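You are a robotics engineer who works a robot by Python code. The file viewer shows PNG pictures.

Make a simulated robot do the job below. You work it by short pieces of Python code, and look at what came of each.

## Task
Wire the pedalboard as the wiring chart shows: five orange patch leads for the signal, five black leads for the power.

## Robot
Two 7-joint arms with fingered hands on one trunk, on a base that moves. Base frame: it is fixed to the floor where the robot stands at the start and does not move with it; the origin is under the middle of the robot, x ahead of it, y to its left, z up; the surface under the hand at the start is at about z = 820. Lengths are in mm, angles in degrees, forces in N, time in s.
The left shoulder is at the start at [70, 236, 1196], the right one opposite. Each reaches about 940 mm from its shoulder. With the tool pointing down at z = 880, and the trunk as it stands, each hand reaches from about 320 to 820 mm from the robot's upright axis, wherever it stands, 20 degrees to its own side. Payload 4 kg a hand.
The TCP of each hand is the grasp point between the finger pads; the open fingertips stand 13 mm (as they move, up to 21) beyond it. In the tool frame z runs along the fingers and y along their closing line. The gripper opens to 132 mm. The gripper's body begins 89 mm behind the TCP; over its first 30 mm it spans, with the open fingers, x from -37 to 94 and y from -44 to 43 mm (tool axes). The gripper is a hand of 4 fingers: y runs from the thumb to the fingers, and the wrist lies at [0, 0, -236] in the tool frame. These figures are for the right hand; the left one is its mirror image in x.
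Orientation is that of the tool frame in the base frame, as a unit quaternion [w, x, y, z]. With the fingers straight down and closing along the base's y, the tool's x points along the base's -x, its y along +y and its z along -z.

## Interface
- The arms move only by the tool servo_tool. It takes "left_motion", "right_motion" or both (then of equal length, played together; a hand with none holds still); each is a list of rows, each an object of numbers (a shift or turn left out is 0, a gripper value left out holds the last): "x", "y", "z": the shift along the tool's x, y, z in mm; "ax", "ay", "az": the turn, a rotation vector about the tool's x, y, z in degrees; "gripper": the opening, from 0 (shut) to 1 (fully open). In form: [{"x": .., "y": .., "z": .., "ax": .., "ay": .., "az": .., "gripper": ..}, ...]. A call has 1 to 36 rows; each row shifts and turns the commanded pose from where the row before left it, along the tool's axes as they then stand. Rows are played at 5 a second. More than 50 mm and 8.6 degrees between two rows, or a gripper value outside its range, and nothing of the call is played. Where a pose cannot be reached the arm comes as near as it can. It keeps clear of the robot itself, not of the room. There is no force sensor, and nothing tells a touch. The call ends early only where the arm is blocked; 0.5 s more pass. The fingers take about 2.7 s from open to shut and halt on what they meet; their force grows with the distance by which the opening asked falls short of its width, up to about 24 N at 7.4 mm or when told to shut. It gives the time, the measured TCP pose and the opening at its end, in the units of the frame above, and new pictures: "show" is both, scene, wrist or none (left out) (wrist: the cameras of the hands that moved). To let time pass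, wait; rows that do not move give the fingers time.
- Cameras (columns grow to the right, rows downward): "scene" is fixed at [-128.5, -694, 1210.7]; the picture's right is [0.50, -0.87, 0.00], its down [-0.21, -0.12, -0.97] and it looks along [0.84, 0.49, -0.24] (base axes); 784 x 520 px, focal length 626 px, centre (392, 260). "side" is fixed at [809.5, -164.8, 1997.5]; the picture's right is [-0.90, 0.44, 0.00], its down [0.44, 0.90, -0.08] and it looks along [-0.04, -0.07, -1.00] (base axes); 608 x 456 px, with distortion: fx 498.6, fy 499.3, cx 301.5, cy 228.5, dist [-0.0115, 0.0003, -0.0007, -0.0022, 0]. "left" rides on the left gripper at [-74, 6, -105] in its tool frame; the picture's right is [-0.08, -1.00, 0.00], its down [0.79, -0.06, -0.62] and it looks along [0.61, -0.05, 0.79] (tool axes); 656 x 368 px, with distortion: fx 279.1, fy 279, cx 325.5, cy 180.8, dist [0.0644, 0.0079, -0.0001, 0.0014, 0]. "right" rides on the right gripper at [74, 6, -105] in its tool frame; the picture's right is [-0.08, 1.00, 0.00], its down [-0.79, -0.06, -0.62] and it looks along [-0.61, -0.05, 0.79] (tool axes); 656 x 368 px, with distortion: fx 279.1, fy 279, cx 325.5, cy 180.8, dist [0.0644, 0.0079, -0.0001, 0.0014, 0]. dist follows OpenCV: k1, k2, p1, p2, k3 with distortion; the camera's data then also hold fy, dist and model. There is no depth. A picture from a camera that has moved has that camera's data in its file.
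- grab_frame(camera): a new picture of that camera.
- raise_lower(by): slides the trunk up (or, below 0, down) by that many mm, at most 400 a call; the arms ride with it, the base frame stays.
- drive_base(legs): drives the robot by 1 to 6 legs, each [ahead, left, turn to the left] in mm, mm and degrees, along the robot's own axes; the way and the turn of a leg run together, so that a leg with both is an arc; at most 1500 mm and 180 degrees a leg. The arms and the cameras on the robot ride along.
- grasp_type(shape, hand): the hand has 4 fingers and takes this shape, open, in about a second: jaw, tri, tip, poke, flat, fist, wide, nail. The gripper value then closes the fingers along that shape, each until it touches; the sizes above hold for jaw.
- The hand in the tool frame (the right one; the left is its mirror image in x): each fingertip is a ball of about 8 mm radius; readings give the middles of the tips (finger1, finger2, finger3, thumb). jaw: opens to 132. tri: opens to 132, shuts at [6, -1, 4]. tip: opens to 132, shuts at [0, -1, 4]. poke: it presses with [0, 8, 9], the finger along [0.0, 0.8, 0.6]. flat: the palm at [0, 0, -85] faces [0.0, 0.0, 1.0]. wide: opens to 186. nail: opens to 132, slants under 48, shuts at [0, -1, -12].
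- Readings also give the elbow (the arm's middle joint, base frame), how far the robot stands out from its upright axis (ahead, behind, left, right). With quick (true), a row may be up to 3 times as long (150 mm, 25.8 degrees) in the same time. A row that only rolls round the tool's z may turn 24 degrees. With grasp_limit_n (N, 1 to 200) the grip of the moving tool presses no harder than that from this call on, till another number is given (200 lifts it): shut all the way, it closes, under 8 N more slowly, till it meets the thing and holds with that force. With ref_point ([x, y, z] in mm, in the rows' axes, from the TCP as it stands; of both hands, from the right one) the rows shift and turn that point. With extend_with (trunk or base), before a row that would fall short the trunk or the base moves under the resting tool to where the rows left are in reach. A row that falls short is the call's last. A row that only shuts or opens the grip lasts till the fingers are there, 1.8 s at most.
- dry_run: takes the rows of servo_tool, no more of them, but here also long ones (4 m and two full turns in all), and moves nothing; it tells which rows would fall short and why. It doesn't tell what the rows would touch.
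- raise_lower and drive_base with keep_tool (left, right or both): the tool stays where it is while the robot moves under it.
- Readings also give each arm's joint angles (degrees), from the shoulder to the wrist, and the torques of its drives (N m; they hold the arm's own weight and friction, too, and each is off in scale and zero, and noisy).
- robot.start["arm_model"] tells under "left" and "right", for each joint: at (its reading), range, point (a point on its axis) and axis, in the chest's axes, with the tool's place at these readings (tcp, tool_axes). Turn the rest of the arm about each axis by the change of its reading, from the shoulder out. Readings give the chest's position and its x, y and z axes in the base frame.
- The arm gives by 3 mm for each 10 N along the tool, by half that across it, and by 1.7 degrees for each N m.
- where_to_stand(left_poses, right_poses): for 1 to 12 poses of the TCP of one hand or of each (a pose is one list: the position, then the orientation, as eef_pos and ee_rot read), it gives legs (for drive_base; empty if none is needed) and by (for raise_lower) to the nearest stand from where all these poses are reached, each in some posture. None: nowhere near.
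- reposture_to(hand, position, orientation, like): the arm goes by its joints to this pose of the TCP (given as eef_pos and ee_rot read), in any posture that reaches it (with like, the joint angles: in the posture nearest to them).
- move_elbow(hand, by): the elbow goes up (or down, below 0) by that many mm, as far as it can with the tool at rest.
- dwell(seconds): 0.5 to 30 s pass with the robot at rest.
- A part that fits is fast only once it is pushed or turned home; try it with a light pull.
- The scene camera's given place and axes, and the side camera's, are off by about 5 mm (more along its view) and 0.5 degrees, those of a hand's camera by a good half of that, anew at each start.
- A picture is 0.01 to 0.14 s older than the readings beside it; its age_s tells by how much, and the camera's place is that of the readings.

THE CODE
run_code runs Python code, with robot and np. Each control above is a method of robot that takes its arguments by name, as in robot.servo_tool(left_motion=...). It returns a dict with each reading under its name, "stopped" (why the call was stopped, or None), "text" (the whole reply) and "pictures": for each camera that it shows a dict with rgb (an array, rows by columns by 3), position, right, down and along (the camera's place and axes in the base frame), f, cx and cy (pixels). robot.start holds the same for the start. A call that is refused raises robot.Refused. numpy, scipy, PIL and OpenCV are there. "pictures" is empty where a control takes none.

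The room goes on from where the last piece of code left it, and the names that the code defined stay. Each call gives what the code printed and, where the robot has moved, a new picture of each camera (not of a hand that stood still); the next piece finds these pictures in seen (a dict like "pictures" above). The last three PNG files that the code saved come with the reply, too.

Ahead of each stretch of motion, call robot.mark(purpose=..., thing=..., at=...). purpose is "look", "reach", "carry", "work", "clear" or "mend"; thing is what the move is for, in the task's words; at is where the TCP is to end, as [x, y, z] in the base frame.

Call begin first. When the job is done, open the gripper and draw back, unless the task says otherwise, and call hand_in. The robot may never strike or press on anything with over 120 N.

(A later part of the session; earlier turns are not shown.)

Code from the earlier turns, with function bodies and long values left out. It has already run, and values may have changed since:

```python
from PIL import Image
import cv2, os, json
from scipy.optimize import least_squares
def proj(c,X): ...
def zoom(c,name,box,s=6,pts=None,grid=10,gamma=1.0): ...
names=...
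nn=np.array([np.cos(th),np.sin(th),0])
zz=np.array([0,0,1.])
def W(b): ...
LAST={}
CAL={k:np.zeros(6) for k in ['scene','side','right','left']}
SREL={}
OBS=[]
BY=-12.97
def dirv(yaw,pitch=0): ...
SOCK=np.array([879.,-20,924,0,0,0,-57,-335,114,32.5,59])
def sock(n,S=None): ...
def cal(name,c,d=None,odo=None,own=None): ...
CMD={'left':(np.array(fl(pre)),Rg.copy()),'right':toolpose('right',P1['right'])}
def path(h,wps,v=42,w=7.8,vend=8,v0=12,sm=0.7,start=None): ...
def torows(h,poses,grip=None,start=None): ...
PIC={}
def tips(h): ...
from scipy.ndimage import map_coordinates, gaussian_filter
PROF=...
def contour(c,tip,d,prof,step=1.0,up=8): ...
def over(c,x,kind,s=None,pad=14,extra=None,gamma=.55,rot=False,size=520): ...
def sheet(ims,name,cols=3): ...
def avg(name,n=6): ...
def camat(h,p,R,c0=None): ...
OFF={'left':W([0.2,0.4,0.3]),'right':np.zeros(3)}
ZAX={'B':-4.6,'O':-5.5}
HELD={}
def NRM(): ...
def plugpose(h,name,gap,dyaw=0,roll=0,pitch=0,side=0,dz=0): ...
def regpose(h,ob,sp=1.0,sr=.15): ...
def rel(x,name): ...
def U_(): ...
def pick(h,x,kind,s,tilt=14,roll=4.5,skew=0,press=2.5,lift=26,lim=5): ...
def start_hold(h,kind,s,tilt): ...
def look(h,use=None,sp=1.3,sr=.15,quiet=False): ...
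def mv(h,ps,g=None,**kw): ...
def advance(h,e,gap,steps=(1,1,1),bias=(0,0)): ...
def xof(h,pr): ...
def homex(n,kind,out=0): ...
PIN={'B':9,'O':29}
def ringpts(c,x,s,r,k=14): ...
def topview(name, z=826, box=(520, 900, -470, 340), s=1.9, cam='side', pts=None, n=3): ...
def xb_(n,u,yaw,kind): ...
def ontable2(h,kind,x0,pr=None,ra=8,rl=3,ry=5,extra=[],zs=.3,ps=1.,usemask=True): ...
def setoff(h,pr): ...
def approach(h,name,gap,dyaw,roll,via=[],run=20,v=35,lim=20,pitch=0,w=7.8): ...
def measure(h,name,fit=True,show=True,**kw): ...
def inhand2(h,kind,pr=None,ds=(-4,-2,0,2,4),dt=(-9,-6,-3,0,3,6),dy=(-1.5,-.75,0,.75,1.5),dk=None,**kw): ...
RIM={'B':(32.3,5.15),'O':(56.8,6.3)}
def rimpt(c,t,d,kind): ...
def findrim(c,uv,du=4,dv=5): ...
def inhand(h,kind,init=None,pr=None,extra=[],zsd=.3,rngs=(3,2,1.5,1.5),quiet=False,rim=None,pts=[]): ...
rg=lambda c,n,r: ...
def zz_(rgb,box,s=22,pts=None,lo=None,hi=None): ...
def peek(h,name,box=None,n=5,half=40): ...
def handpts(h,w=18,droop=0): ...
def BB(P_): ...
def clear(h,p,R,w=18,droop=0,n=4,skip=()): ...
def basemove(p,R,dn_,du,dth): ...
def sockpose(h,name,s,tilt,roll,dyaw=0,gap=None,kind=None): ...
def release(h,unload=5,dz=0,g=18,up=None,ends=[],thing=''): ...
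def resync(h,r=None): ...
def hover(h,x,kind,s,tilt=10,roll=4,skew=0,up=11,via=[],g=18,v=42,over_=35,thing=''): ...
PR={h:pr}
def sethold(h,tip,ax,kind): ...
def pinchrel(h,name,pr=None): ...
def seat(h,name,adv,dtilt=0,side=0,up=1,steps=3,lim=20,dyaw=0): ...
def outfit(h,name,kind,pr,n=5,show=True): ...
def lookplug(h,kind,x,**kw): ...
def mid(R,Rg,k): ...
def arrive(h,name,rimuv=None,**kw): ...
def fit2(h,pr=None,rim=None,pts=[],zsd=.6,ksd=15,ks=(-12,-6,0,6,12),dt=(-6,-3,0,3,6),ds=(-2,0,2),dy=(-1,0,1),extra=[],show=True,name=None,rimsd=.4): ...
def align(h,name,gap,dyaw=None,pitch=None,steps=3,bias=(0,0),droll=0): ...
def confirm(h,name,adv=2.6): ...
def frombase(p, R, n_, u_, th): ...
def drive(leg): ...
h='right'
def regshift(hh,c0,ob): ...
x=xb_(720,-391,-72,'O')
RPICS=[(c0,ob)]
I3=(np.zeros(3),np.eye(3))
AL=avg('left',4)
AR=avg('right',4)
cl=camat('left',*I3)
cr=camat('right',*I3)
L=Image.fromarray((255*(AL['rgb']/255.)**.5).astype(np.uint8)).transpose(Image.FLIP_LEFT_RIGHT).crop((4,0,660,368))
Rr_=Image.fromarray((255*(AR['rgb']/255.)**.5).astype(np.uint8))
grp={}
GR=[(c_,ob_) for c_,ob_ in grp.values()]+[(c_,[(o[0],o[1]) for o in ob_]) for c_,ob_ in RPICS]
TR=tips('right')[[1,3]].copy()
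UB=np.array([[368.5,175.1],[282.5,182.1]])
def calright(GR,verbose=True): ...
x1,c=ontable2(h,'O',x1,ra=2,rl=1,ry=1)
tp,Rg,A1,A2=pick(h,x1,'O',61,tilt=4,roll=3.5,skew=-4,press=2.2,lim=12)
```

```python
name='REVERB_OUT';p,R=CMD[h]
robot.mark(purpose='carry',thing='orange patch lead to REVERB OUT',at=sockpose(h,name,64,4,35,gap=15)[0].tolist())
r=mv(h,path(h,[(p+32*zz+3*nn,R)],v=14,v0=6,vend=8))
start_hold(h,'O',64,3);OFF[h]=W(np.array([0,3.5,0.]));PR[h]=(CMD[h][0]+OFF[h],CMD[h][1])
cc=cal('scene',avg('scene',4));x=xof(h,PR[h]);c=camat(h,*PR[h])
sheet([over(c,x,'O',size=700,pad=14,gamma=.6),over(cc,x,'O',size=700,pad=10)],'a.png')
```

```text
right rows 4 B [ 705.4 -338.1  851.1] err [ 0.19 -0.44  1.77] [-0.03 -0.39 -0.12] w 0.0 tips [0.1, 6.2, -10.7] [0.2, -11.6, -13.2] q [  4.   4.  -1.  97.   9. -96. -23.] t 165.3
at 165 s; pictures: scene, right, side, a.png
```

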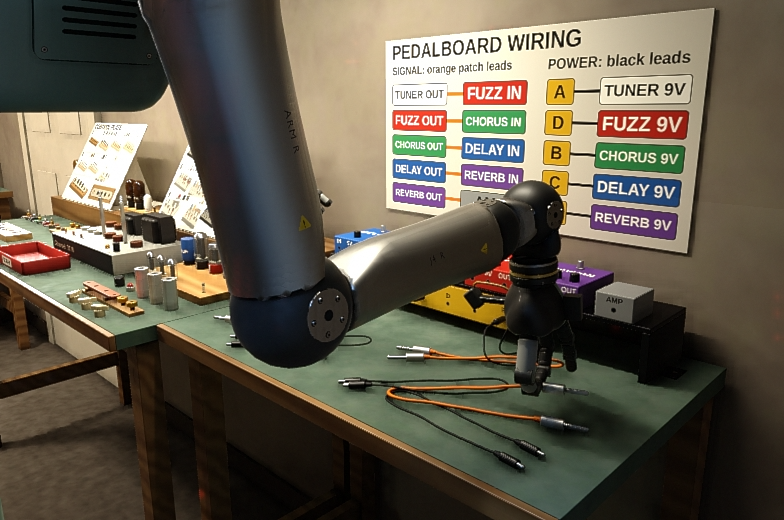

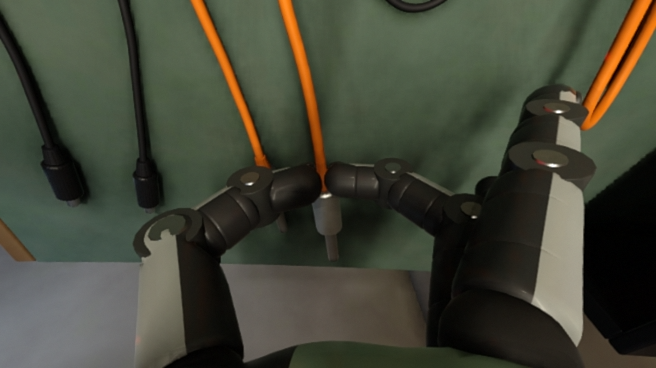

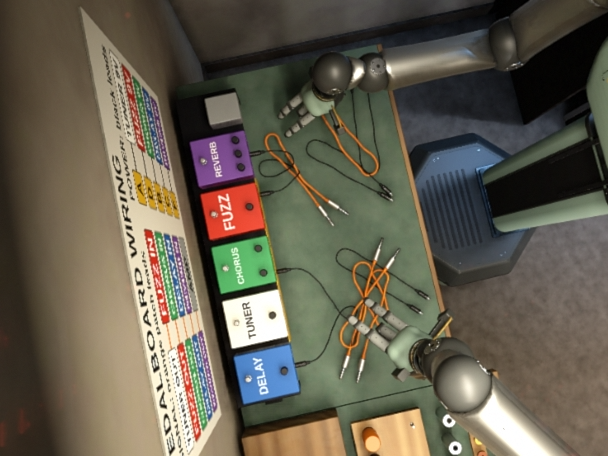

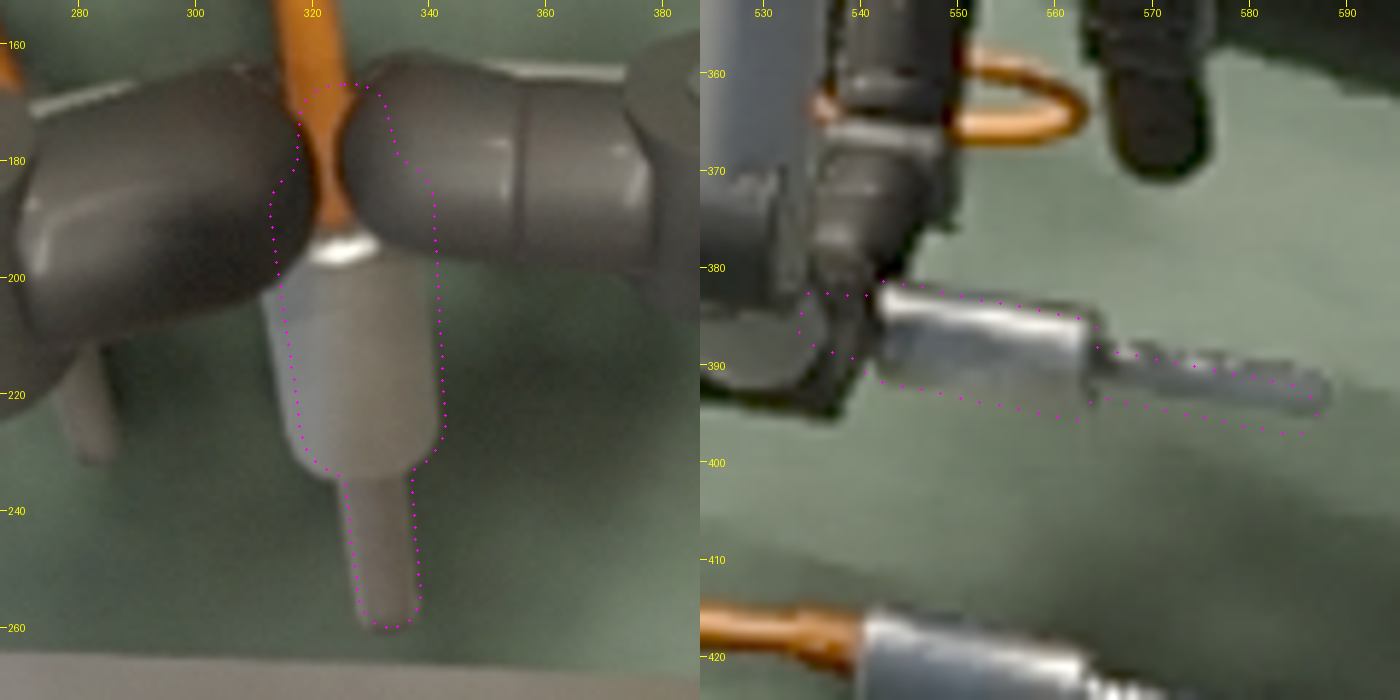

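```python
RIM['O']=(56.6,6.3)
c=camat(h,*PR[h]);rim,st=findrim(c,(326,195));print(rim,st)
x=fit2(h,rim=rim,ks=(-2,0,2),dt=(-2,0,2),show=False,zsd=1.5)
def carry(h,name,gap,dyaw,roll,pitch=0,via=[],run=18,lim=12,v=35,check=True):
    tp,Rg=plugpose(h,name,gap,dyaw,roll,pitch);kind=HELD[h][2]
    print(' clearance at home',clear(h,tp+OFF[h]+(gap+PIN[kind])*NRM(),Rg,0,1))
    p,R=CMD[h];wp=[(W(np.array(a[:3],float)),mid(R,Rg,a[3])) for a in via]
    ps=path(h,wp+[(tp-run*NRM(),Rg),(tp,Rg)],v=v,vend=3.5,v0=8)
    r=robot.dry_run(**{h+'_motion':torows(h,ps)}) if check and len(ps)<=36 else None
    if r is not None and 'every row is in reach' not in r['text']: print(r['text']);return None
    return mv(h,ps,grasp_limit_n=lim)
r=carry(h,name,14,0,28,1,via=[(735,-320,915,.45)])
if r: pr,x=arrive(h,name)
```

```text
[325.         195.68076521] 159.33310418553756
fit tip [ 718.8 -392.9  862.1] yaw -73.9 pitch 1.8 [] sd [0.1 1.  0.6 0.2 0.6] [(124, 0.17)]
 in hand: tip [-61.   -1.   -8.6] s 61.1 axis [ -2.5 -11. ] tilt 2.3 skew 1.4 priors [-1.6 -0.   0.1 -0.2]
 clearance at home [(('pedals', 'idleF'), 4.3), (('knobs', 'idleF'), 7.3), (('REVERB_9V', 'finger'), 8.1), (('amp', 'palm'), 20.2)]
right rows 13 B [ 806.  -272.7  914. ] err [-0.85  1.48  1.78] [-0.04 -0.03 -0.16] w 0.0 tips [0.2, 5.9, -10.6] [-0.3, -11.1, -12.2] q [  29.  -12.   26.   77.   20. -106. -125.] t 169.2
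 reg d [-0.26  1.74  1.87] [ 0.09  0.01 -0.08] res [('CHORUS_IN', 0.3), ('CHORUS_9V', 0.6), ('E', 0.1)]
 rim [324.6 195.6] [328.  194.9] 34
 gap,side,up [14.29  1.63  1.84] yaw -0.1 pitch 1.0
at 169 s; pictures: scene, right, side, a.png
```

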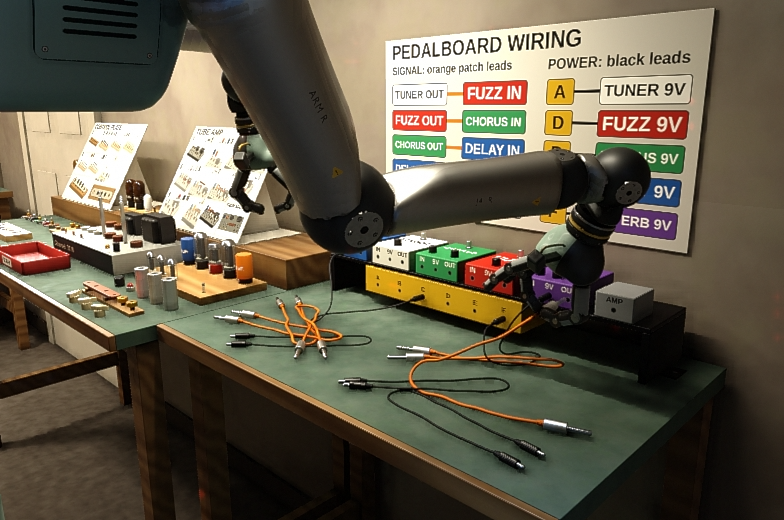

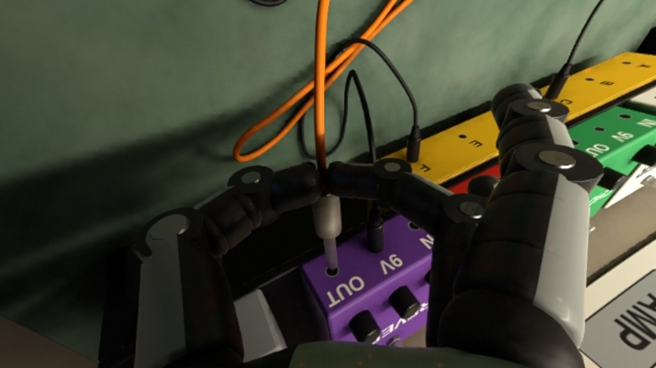

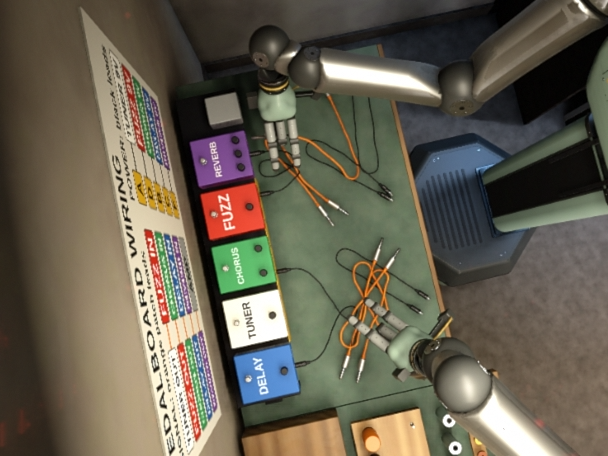

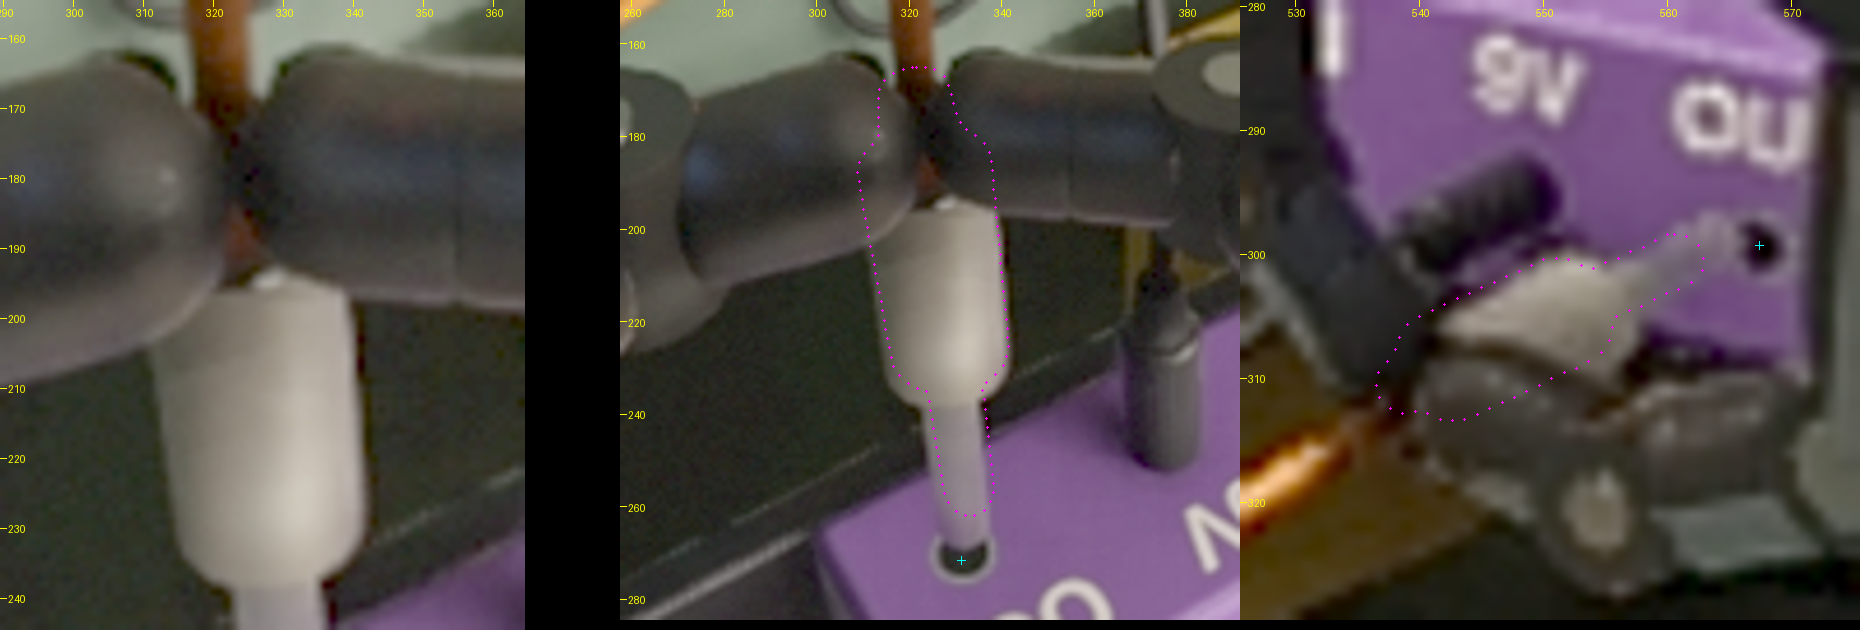

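```python
cc=cal('scene',avg('scene',6));H0=HELD[h]
ZAX['O']=-9
x=fit2(h,rim=(326,195),ks=(-2,0,2),dt=(-6,-4,-2,0),ds=(0,2,4),zsd=3,name=name,show=False);H1=HELD[h]
mkS=lambda q,S:(S<31)|((q[:,1]<303)&(S<52))
x=fit2(h,rim=(326,195),ks=(0,),dt=(0,),ds=(-2,0,2),zsd=3,name=name,extra=[(cc,1,mkS)])
zoom(cc,'b.png',[535,288,575,318],22,gamma=.7,pts=proj(cc,sock(name)))
```

```text
fit tip [ 865.1 -280.6  928.1] yaw -3.8 pitch 4.0 [] sd [0.9 0.1 0.5 0.3 0.4] [(139, 0.13)]
 in hand: tip [-59.6  -2.  -14.2] s 59.7 axis [ -2.2 -12.4] tilt -1.8 skew 0.2 priors [-1.1  0.1  0.  -0.3]
 gap,side,up [15.96 -1.74  6.3 ] yaw -3.0 pitch 4.0
fit tip [ 866.7 -280.3  927.3] yaw -4.2 pitch 4.5 [] sd [1.  0.1 0.5 0.3 0.5] [(138, 0.16), (36, 0.81)]
 in hand: tip [-61.1  -2.  -13.3] s 61.2 axis [ -2.2 -10.7] tilt -2.4 skew 0.1 priors [-0.6  0.1  0.   0. ]
 gap,side,up [14.44 -1.46  5.51] yaw -3.4 pitch 4.5
at 169 s; pictures: a.png, b.png
```

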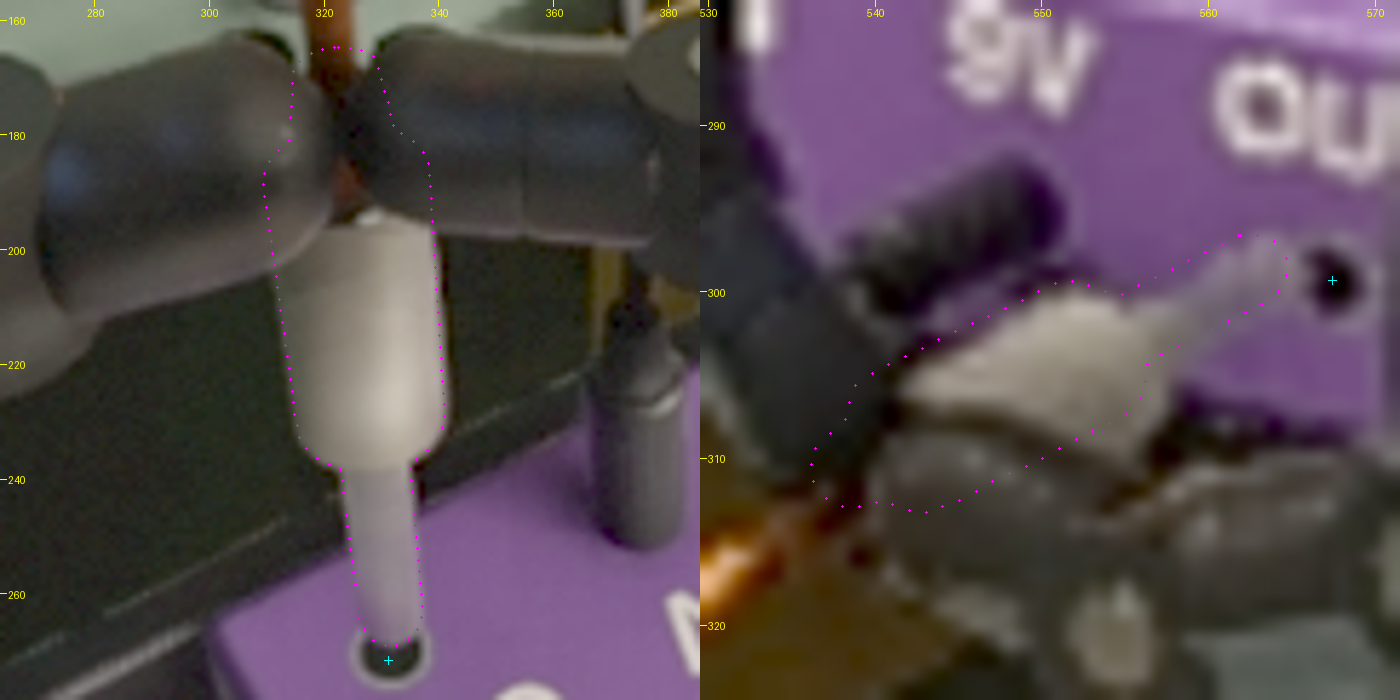

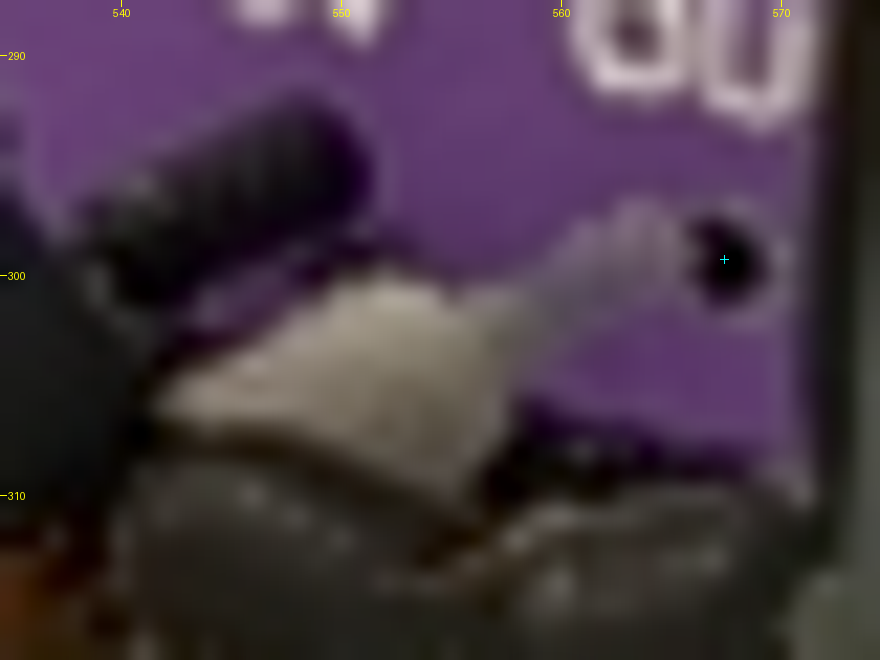

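```python
PROF['O']=[(0,1.6),(.6,2.4),(1.5,2.95),(2.5,3.17),(29,3.17),(29,6.2),(29.6,6.68),(56.4,6.68),(57,6.2),(57,4.5),(66,3.2)];PROF['Ob']=PROF['O'][5:];RIM['O']=(56.6,6.5)
ZAX['O']=-8.6
x=fit2(h,rim=(326,195),ks=(0,),dt=(0,),ds=(0,2,4),zsd=.4,name=name)
import shutil;shutil.copy('a.png','b.png')
ps,cl=align(h,name,4.5,0,1,4)
r=mv(h,ps)
pr,x,e=peek(h,name);PR[h]=pr
```

```text
fit tip [ 868.2 -279.9  926.3] yaw -4.3 pitch 5.1 [] sd [0.4 0.1 0.3 0.2 0.3] [(140, 0.14)]
 in hand: tip [-62.6  -2.1 -12.1] s 62.7 axis [-2.4 -8.7] tilt -3.1 skew 0.2 priors [-0.3 -0.   0.   0.1]
 gap,side,up [12.88 -0.98  4.46] yaw -3.6 pitch 5.1
 clearance at home [(('pedals', 'idleF'), 3.4), (('knobs', 'idleF'), 9.9), (('REVERB_9V', 'finger'), 10.3), (('amp', 'thumb'), 18.5)]
right rows 4 B [ 813.4 -278.1  912.6] err [-0.53 -0.79  0.39] [ 0.02 -0.05 -0.2 ] w 0.0 tips [0.2, 5.9, -10.6] [-0.3, -11.1, -12.2] q [  34.   -9.   26.   68.   19. -108. -124.] t 170.5
 reg d [-0.06 -1.68 -1.15] [ 0.08  0.04 -0.05] res [('CHORUS_IN', 0.4), ('CHORUS_9V', 0.3), ('E', 0.1)]
 gap,side,up [ 4.53 -1.63 -1.17] yaw 0.1 pitch 1.0 [28.64, 0.86, -3.29, 5.76, -0.31, -0.19, 0.04]
at 171 s; pictures: scene, right, side, b.png, a.png
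```

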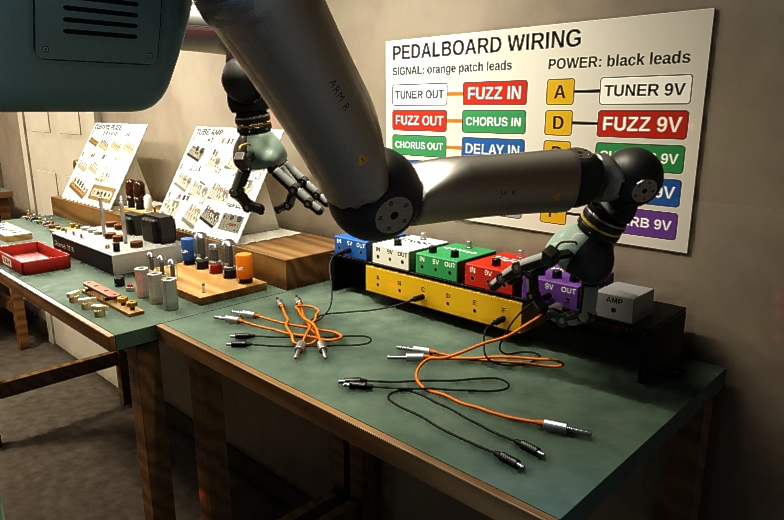

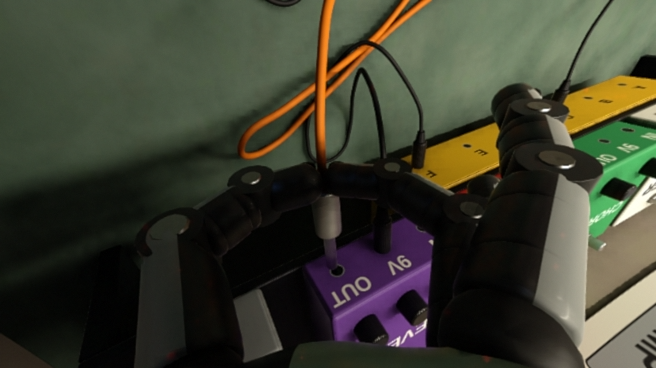

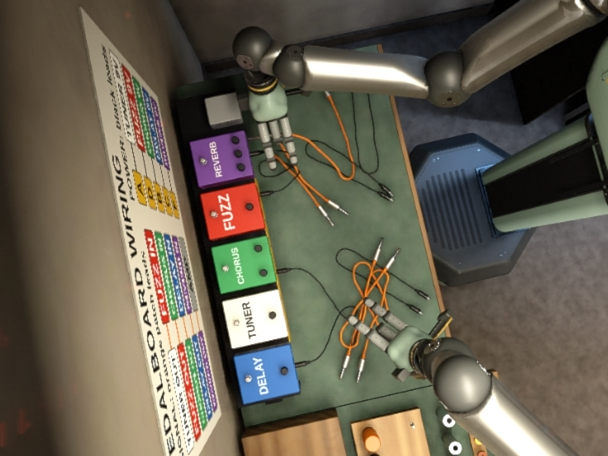

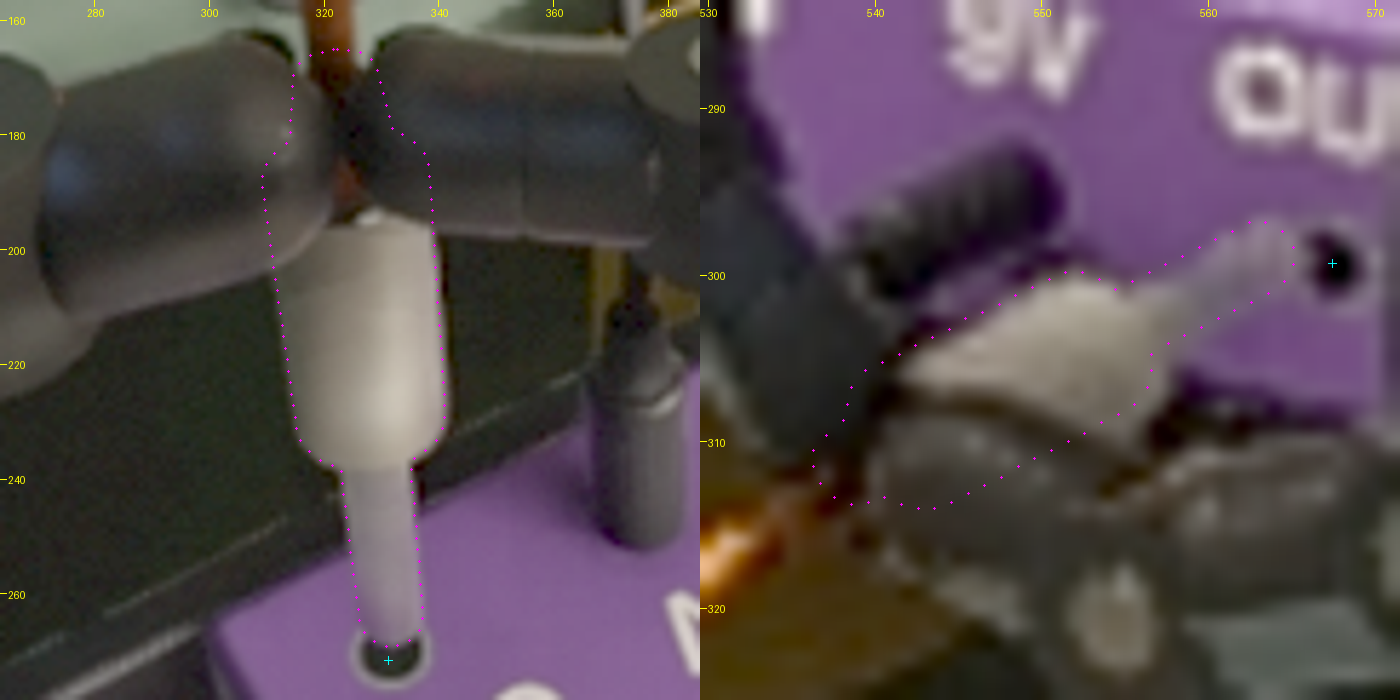

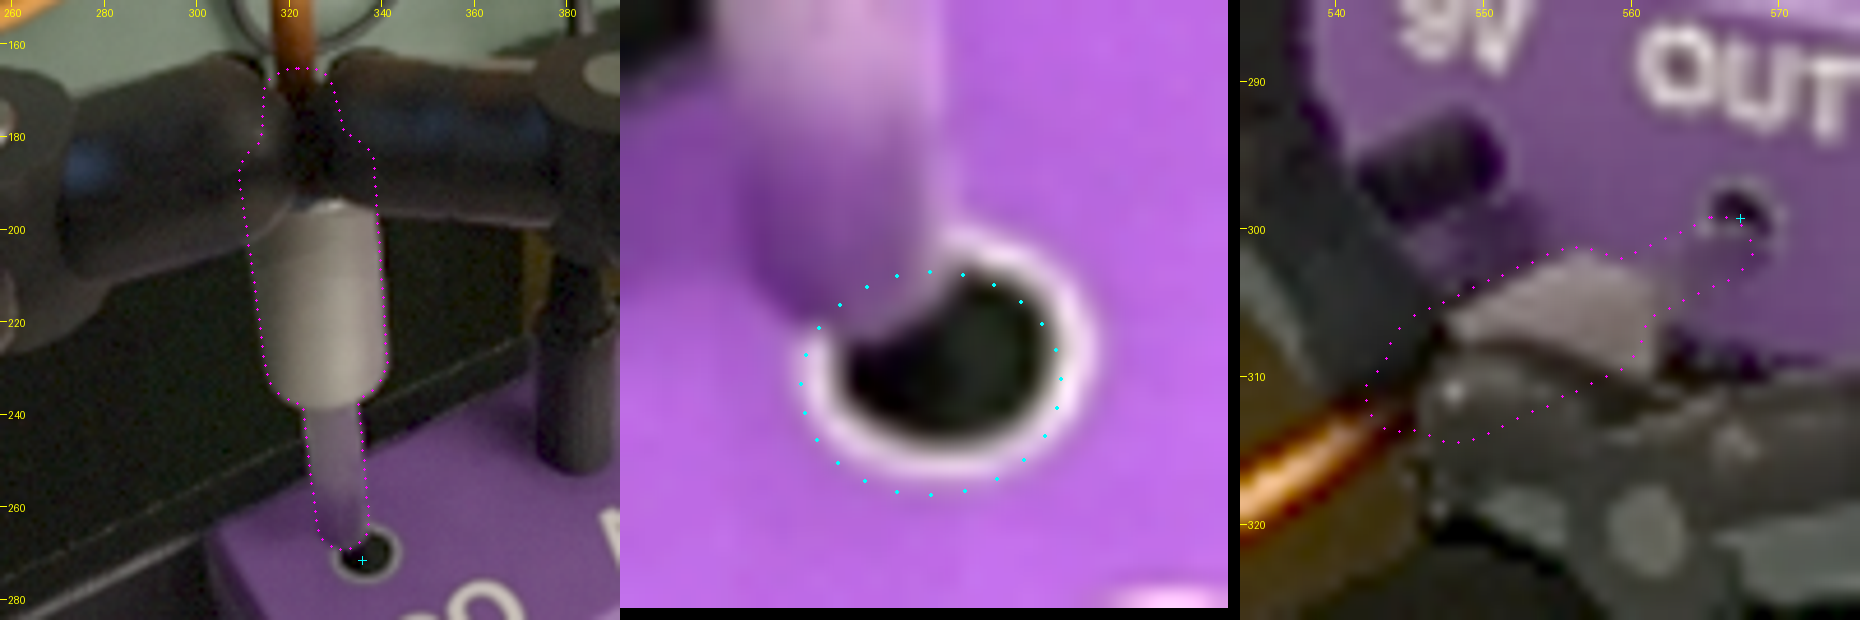

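```python
def blob3(c0,c,n,poly,rng=5):
    X=sock(n);r0=3.35 if (len(n)==1 or n.endswith('9V')) else 3.95;ph=np.linspace(0,2*np.pi,48,endpoint=False)
    ring=lambda r:proj(c,X+r*(np.outer(np.cos(ph),U_())+np.outer(np.sin(ph),zz)))
    u0=proj(c,X)[0];ri,ro,r1=ring(r0*.62),ring(r0*1.2),ring(r0);g=gaussian_filter(c0['rgb'].astype(float).max(2),.4)
    m=np.zeros((368*4,656*4),np.uint8);cv2.fillPoly(m,[np.round((poly+.5)*4).astype(np.int32)],1);m=cv2.dilate(m,np.ones((11,11),np.uint8))
    hid=lambda P_:m[np.clip(((P_[...,1]+.5)*4).astype(int),0,1471),np.clip(((P_[...,0]+.5)*4).astype(int),0,2623)]>0
    smp=lambda P_:map_coordinates(g,[P_[...,1],P_[...,0]],order=1,mode='nearest')
    sh=np.stack(np.meshgrid(np.arange(-rng,rng+.1,.5),np.arange(-rng,rng+.1,.5)),-1).reshape(-1,1,2)
    vis_=~(hid(ri+sh)|hid(ro+sh));con=(smp(ro+sh)-smp(ri+sh))*vis_;sc_=np.minimum(con,np.percentile(con,97)).sum(1)/(vis_.sum(1)+8);k=sc_.argmax();d=sh[k,0]
    for _ in range(4):
        ok=~(hid(ri+d)|hid(ro+d))
        if ok.sum()<12: return None
        lo=np.median(smp(ri+d)[ok]);hi=np.median(smp(ro+d)[ok])
        if hi-lo<12: return None
        t=np.linspace(.55,1.25,28);P_=u0+d+t[None,:,None]*(r1-u0)[ok][:,None];v=smp(P_);mid_=(lo+v.max(1))/2
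        w=np.clip((mid_[:,None]-v)/(hi-lo)*3+.5,0,1);te=t[0]+w.sum(1)*(t[1]-t[0]);rv=(r1-u0)[ok];L=np.linalg.norm(rv,axis=1)
        A=np.c_[rv/L[:,None]**2,np.ones(len(L))];wt=np.ones(len(L))
        for _2 in range(3):
            s=np.linalg.lstsq(np.vstack([A*wt[:,None],[0,0,2.]]),np.r_[te*wt,2*RS.get(r0,.92)],rcond=None)[0];e=(A@s-te)*L;wt=1/(1+(e/.3)**2)
        d=d+s[:2]
    return n,u0+d,d.round(1),float(np.std(e)),int(ok.sum()),round(float(s[2]),2)
RS={3.35:.95,3.95:.9}
def polyof(h,pr):
    c=camat(h,*pr);x=xof(h,pr);q=contour(c,x[:3],dirv(x[3],x[4]),PROF[HELD[h][2]])[0];return cv2.convexHull(q.astype(np.float32))[:,0]
def pinpoly(h,pr):
    c=camat(h,*pr);x=xof(h,pr);k=HELD[h][2];o=[]
    for prof in([a for a in PROF[k] if a[0]<=PIN[k] and a[1]<4],PROF[k+'b']):
        q=contour(c,x[:3],dirv(x[3],x[4]),prof)[0];o.append(cv2.convexHull(q.astype(np.float32))[:,0])
    return o
def look2(h,name,n=3):
    PIC[h]=avg(h,n);pr,ob=look(h,use=[k for k in names if k!=name]);c=camat(h,*pr);P_=pinpoly(h,pr)
    u=proj(c,sock(name))[0];poly=P_[0] if cv2.pointPolygonTest(P_[1],tuple(map(float,u)),True)<-9 else cv2.convexHull(np.vstack(P_))[:,0]
    o=blob3(PIC[h],c,name,poly,rng=4 if ob else 8)
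    if o is None: print(' target not seen');return pr
    print(' target',o[2:]);keep_=OFF[h].copy()
    pr=regpose(h,ob+[o]*3) if o[3]<.5 else pr
    return pr
pr=look2(h,name);setoff(h,pr);PR[h]=pr;x=xof(h,pr);print(rel(x,name))
c=camat(h,*pr);u=np.round(proj(c,sock(name))[0]).astype(int)
zz_(PIC[h]['rgb'],[u[0]-16,u[1]-20,u[0]+16,u[1]+12],s=19,pts=rg(c,name,3.95)).save('a.png')
```

```text
reg d [-0.14 -0.33  0.02] [ 0.11  0.03 -0.04] res [('CHORUS_IN', 0.3), ('CHORUS_9V', 0.2), ('E', 0.1)]
 target (array([ 0.2, -1.5]), 0.10046945853296425, 31, 0.88)
 reg d [-0.02 -0.97  0.78] [0.   0.07 0.03] res [('CHORUS_IN', 0.2), ('CHORUS_9V', 0.3), ('E', 0.4), ('REVERB_OUT', 0.0), ('REVERB_OUT', 0.0), ('REVERB_OUT', 0.0)]
[ 4.52289972 -2.50197223 -0.41643732]
at 171 s; pictures: a.png
```

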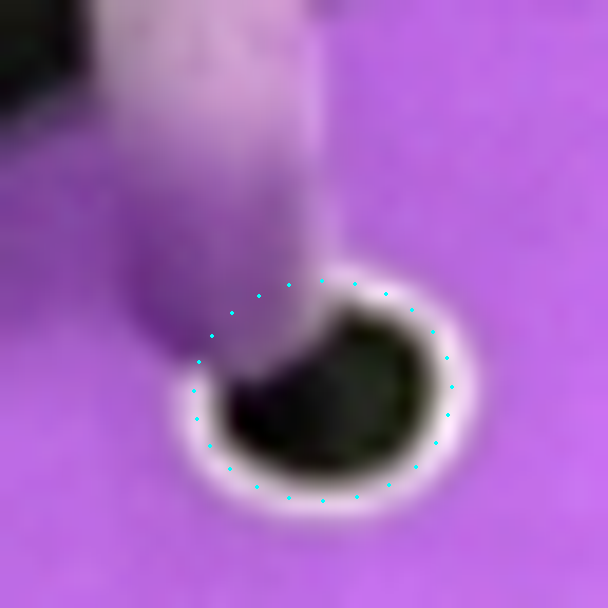

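```python
def peek(h,name,n=3):
    pr=look2(h,name,n);setoff(h,pr);PR[h]=pr;x=xof(h,pr);e=rel(x,name);c=camat(h,*pr);k=HELD[h][2]
    print(' gap,side,up',e.round(2),'yaw %.1f pitch %.1f'%(x[3]-BY-SOCK[3],x[4]),'pinch',pinchrel(h,name).round(1),LAST[h+'_joint torques'])
    u=np.round(proj(c,sock(name))[0]).astype(int);r0=3.35 if k=='B' else 3.95;cc=cal('scene',avg('scene',3))
    sheet([over(c,x,k,size=560,extra=proj(c,sock(name))),zz_(PIC[h]['rgb'],[u[0]-16,u[1]-20,u[0]+16,u[1]+12],s=17,pts=rg(c,name,r0)),over(cc,x,k,size=560,pad=8,extra=proj(cc,sock(name)))],'a.png')
    return pr,x,e
e=rel(x,name);ps=advance(h,e,0.5,steps=(.3,1,1),bias=(.3,.3))
r=mv(h,ps);pr,x,e=peek(h,name)
```

```text
right rows 3 B [ 817.7 -274.6  914.6] err [-0.26 -0.13  1.6 ] [ 0.05 -0.06 -0.13] w 0.0 tips [0.2, 5.9, -10.6] [-0.3, -11.1, -12.2] q [  34.   -9.   26.   67.   19. -107. -124.] t 171.4
 reg d [-0.31  0.49  0.04] [-0.01  0.05 -0.1 ] res [('CHORUS_IN', 1.0), ('CHORUS_9V', 0.3), ('E', 0.2)]
 target not seen
 gap,side,up [0.83 0.65 0.37] yaw 0.0 pitch 1.0 pinch [63.5  0.6 -0.7] [29.08, 0.46, -2.85, 6.23, -0.22, -0.21, 0.03]
at 171 s; pictures: scene, right, side, a.png
```

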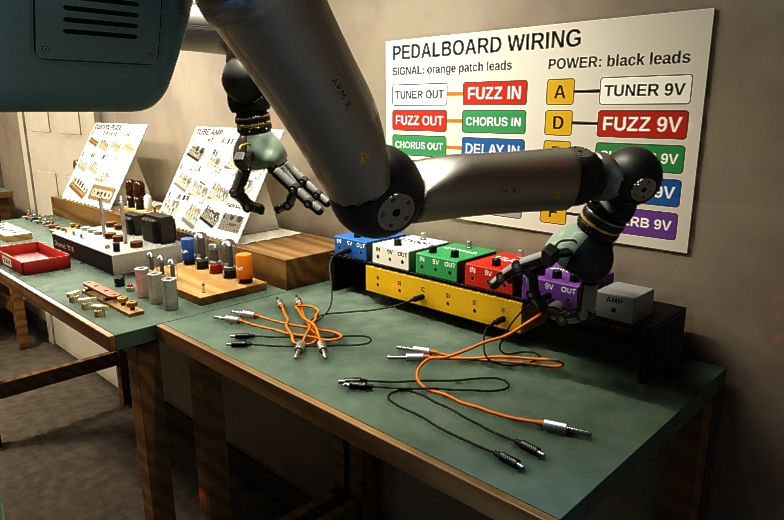

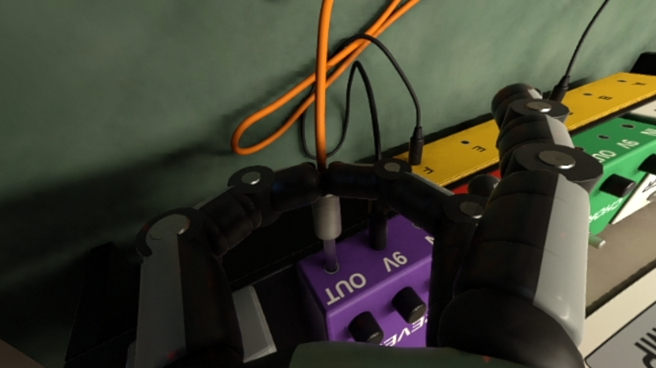

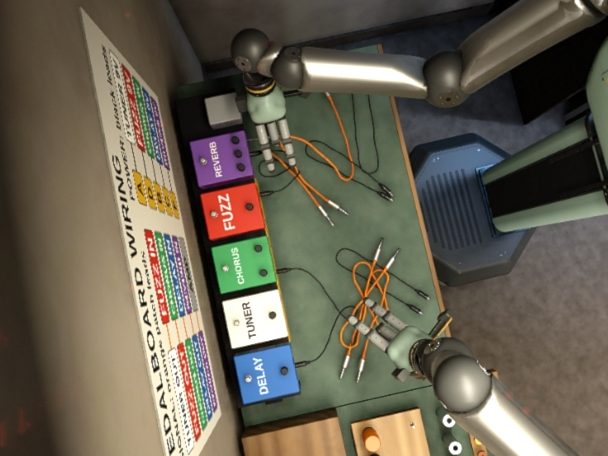

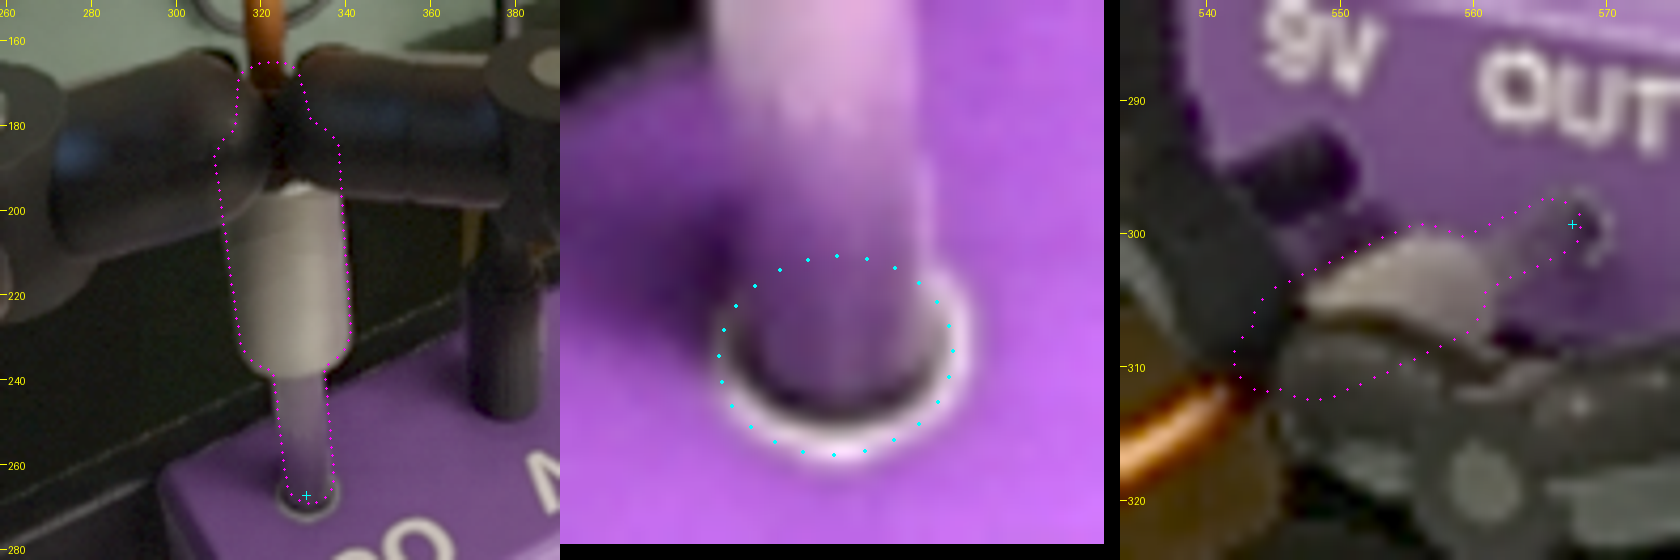

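```python
robot.mark(purpose='work',thing='orange patch lead into REVERB OUT',at=(CMD[h][0]+30*NRM()).tolist())
p,R=CMD[h];r=mv(h,[(p+2.5*NRM(),R),(p+5.5*NRM(),R)])
pr=seat(h,name,11,side=.5,up=0,steps=3)
pr,x,e=peek(h,name)
```

```text
right rows 2 B [ 823.  -274.7  914.4] err [-0.51 -0.09  1.48] [ 0.07  0.05 -0.12] w 0.0 tips [0.2, 5.9, -10.6] [-0.3, -11.1, -12.2] q [  35.   -9.   26.   66.   18. -106. -124.] t 172.2
right rows 3 B [ 827.2 -275.3  913.9] err [-7.27 -0.46  0.27] [ 0.23  0.32 -0.25] w 0.0 tips [0.2, 5.9, -10.6] [-0.5, -11.1, -13.3] q [  37.   -8.   26.   62.   18. -105. -124.] t 173.3
 reg d [-4.79  1.26 -1.04] [0.09 0.08 0.12] res [('CHORUS_IN', 0.2), ('CHORUS_9V', 0.3), ('CHORUS_OUT', 0.2), ('E', 0.9)]
 pinch [63.53  0.64 -0.7 ] -> [51.81  1.69 -1.05] [39.72, -1.2, -4.65, 8.06, -0.39, 2.33, 0.02] [(('REVERB_9V', 'finger'), 17.8), (('pedals', 'idleF'), 21.3)]
 reg d [-1.05 -0.04 -0.05] [ 0.11  0.09 -0.09] res [('CHORUS_IN', 0.1), ('CHORUS_9V', 0.6), ('CHORUS_OUT', 0.1), ('E', 0.5)]
 target not seen
 gap,side,up [-9.82  1.64 -0.08] yaw 0.0 pitch 0.9 pinch [52.9  1.6 -1.1] [39.72, -1.2, -4.65, 8.06, -0.39, 2.33, 0.02]
at 173 s; pictures: scene, right, side, a.png
```

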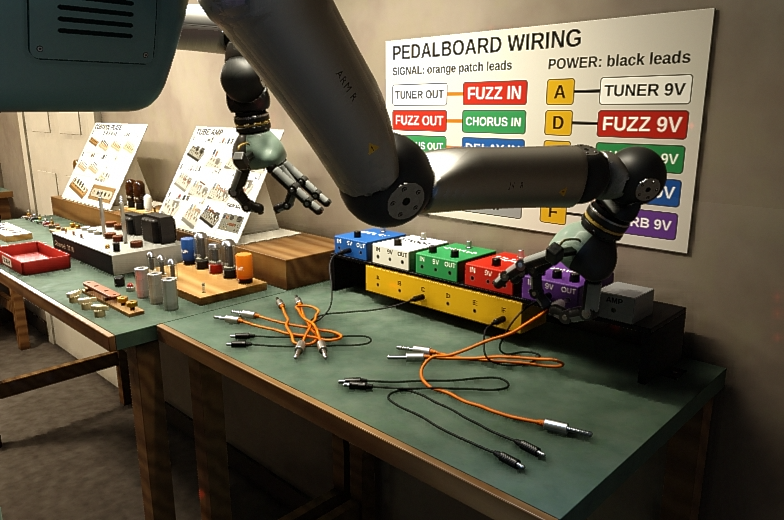

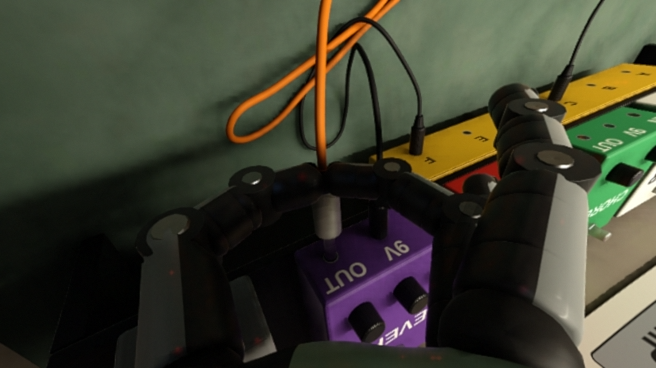

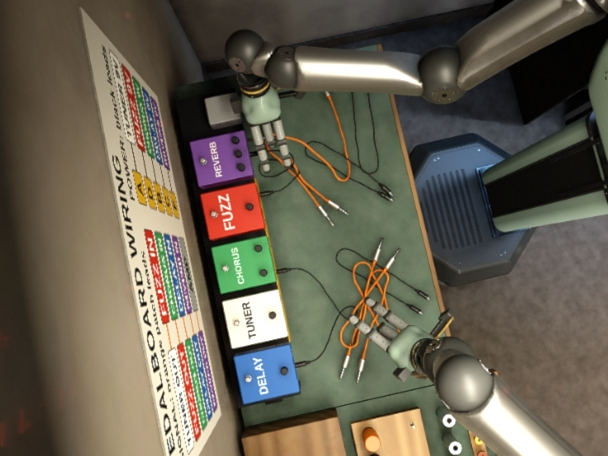

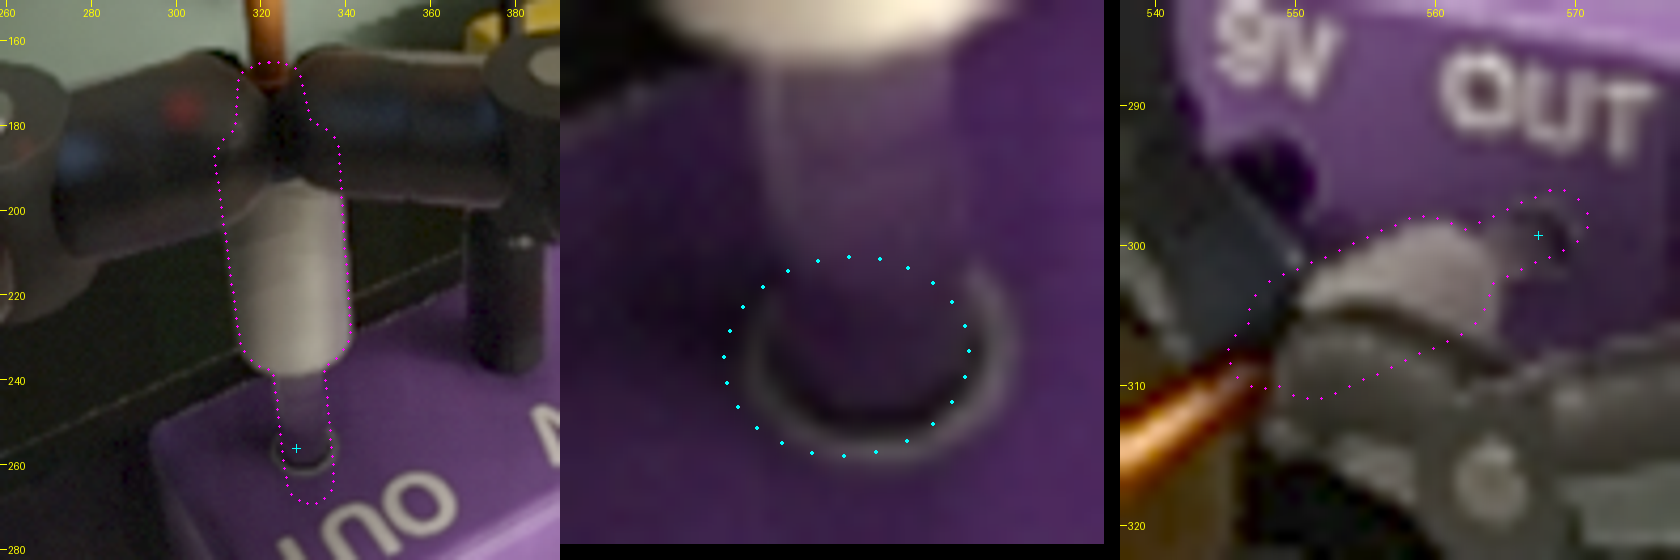

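```python
p,R=CMD[h];r=mv(h,[(p+a*NRM()+.5*zz,R) for a in(3,6.5,10)])
pr,x,e=peek(h,name)
```

```text
right rows 3 B [ 827.9 -275.2  913.6] err [-16.62  -0.19  -0.56] [ 0.54  0.72 -0.24] w 0.0 tips [0.2, 5.9, -10.6] [-0.5, -11.1, -13.3] q [  38.   -8.   27.   60.   18. -104. -123.] t 174.2
 no sockets seen
 target not seen
 gap,side,up [-19.82   1.75   0.53] yaw 0.1 pitch 1.0 pinch [42.9  1.6 -0.6] [55.96, -1.09, -5.08, 10.61, -0.79, 5.8, -0.11]
at 174 s; pictures: scene, side, a.png
```

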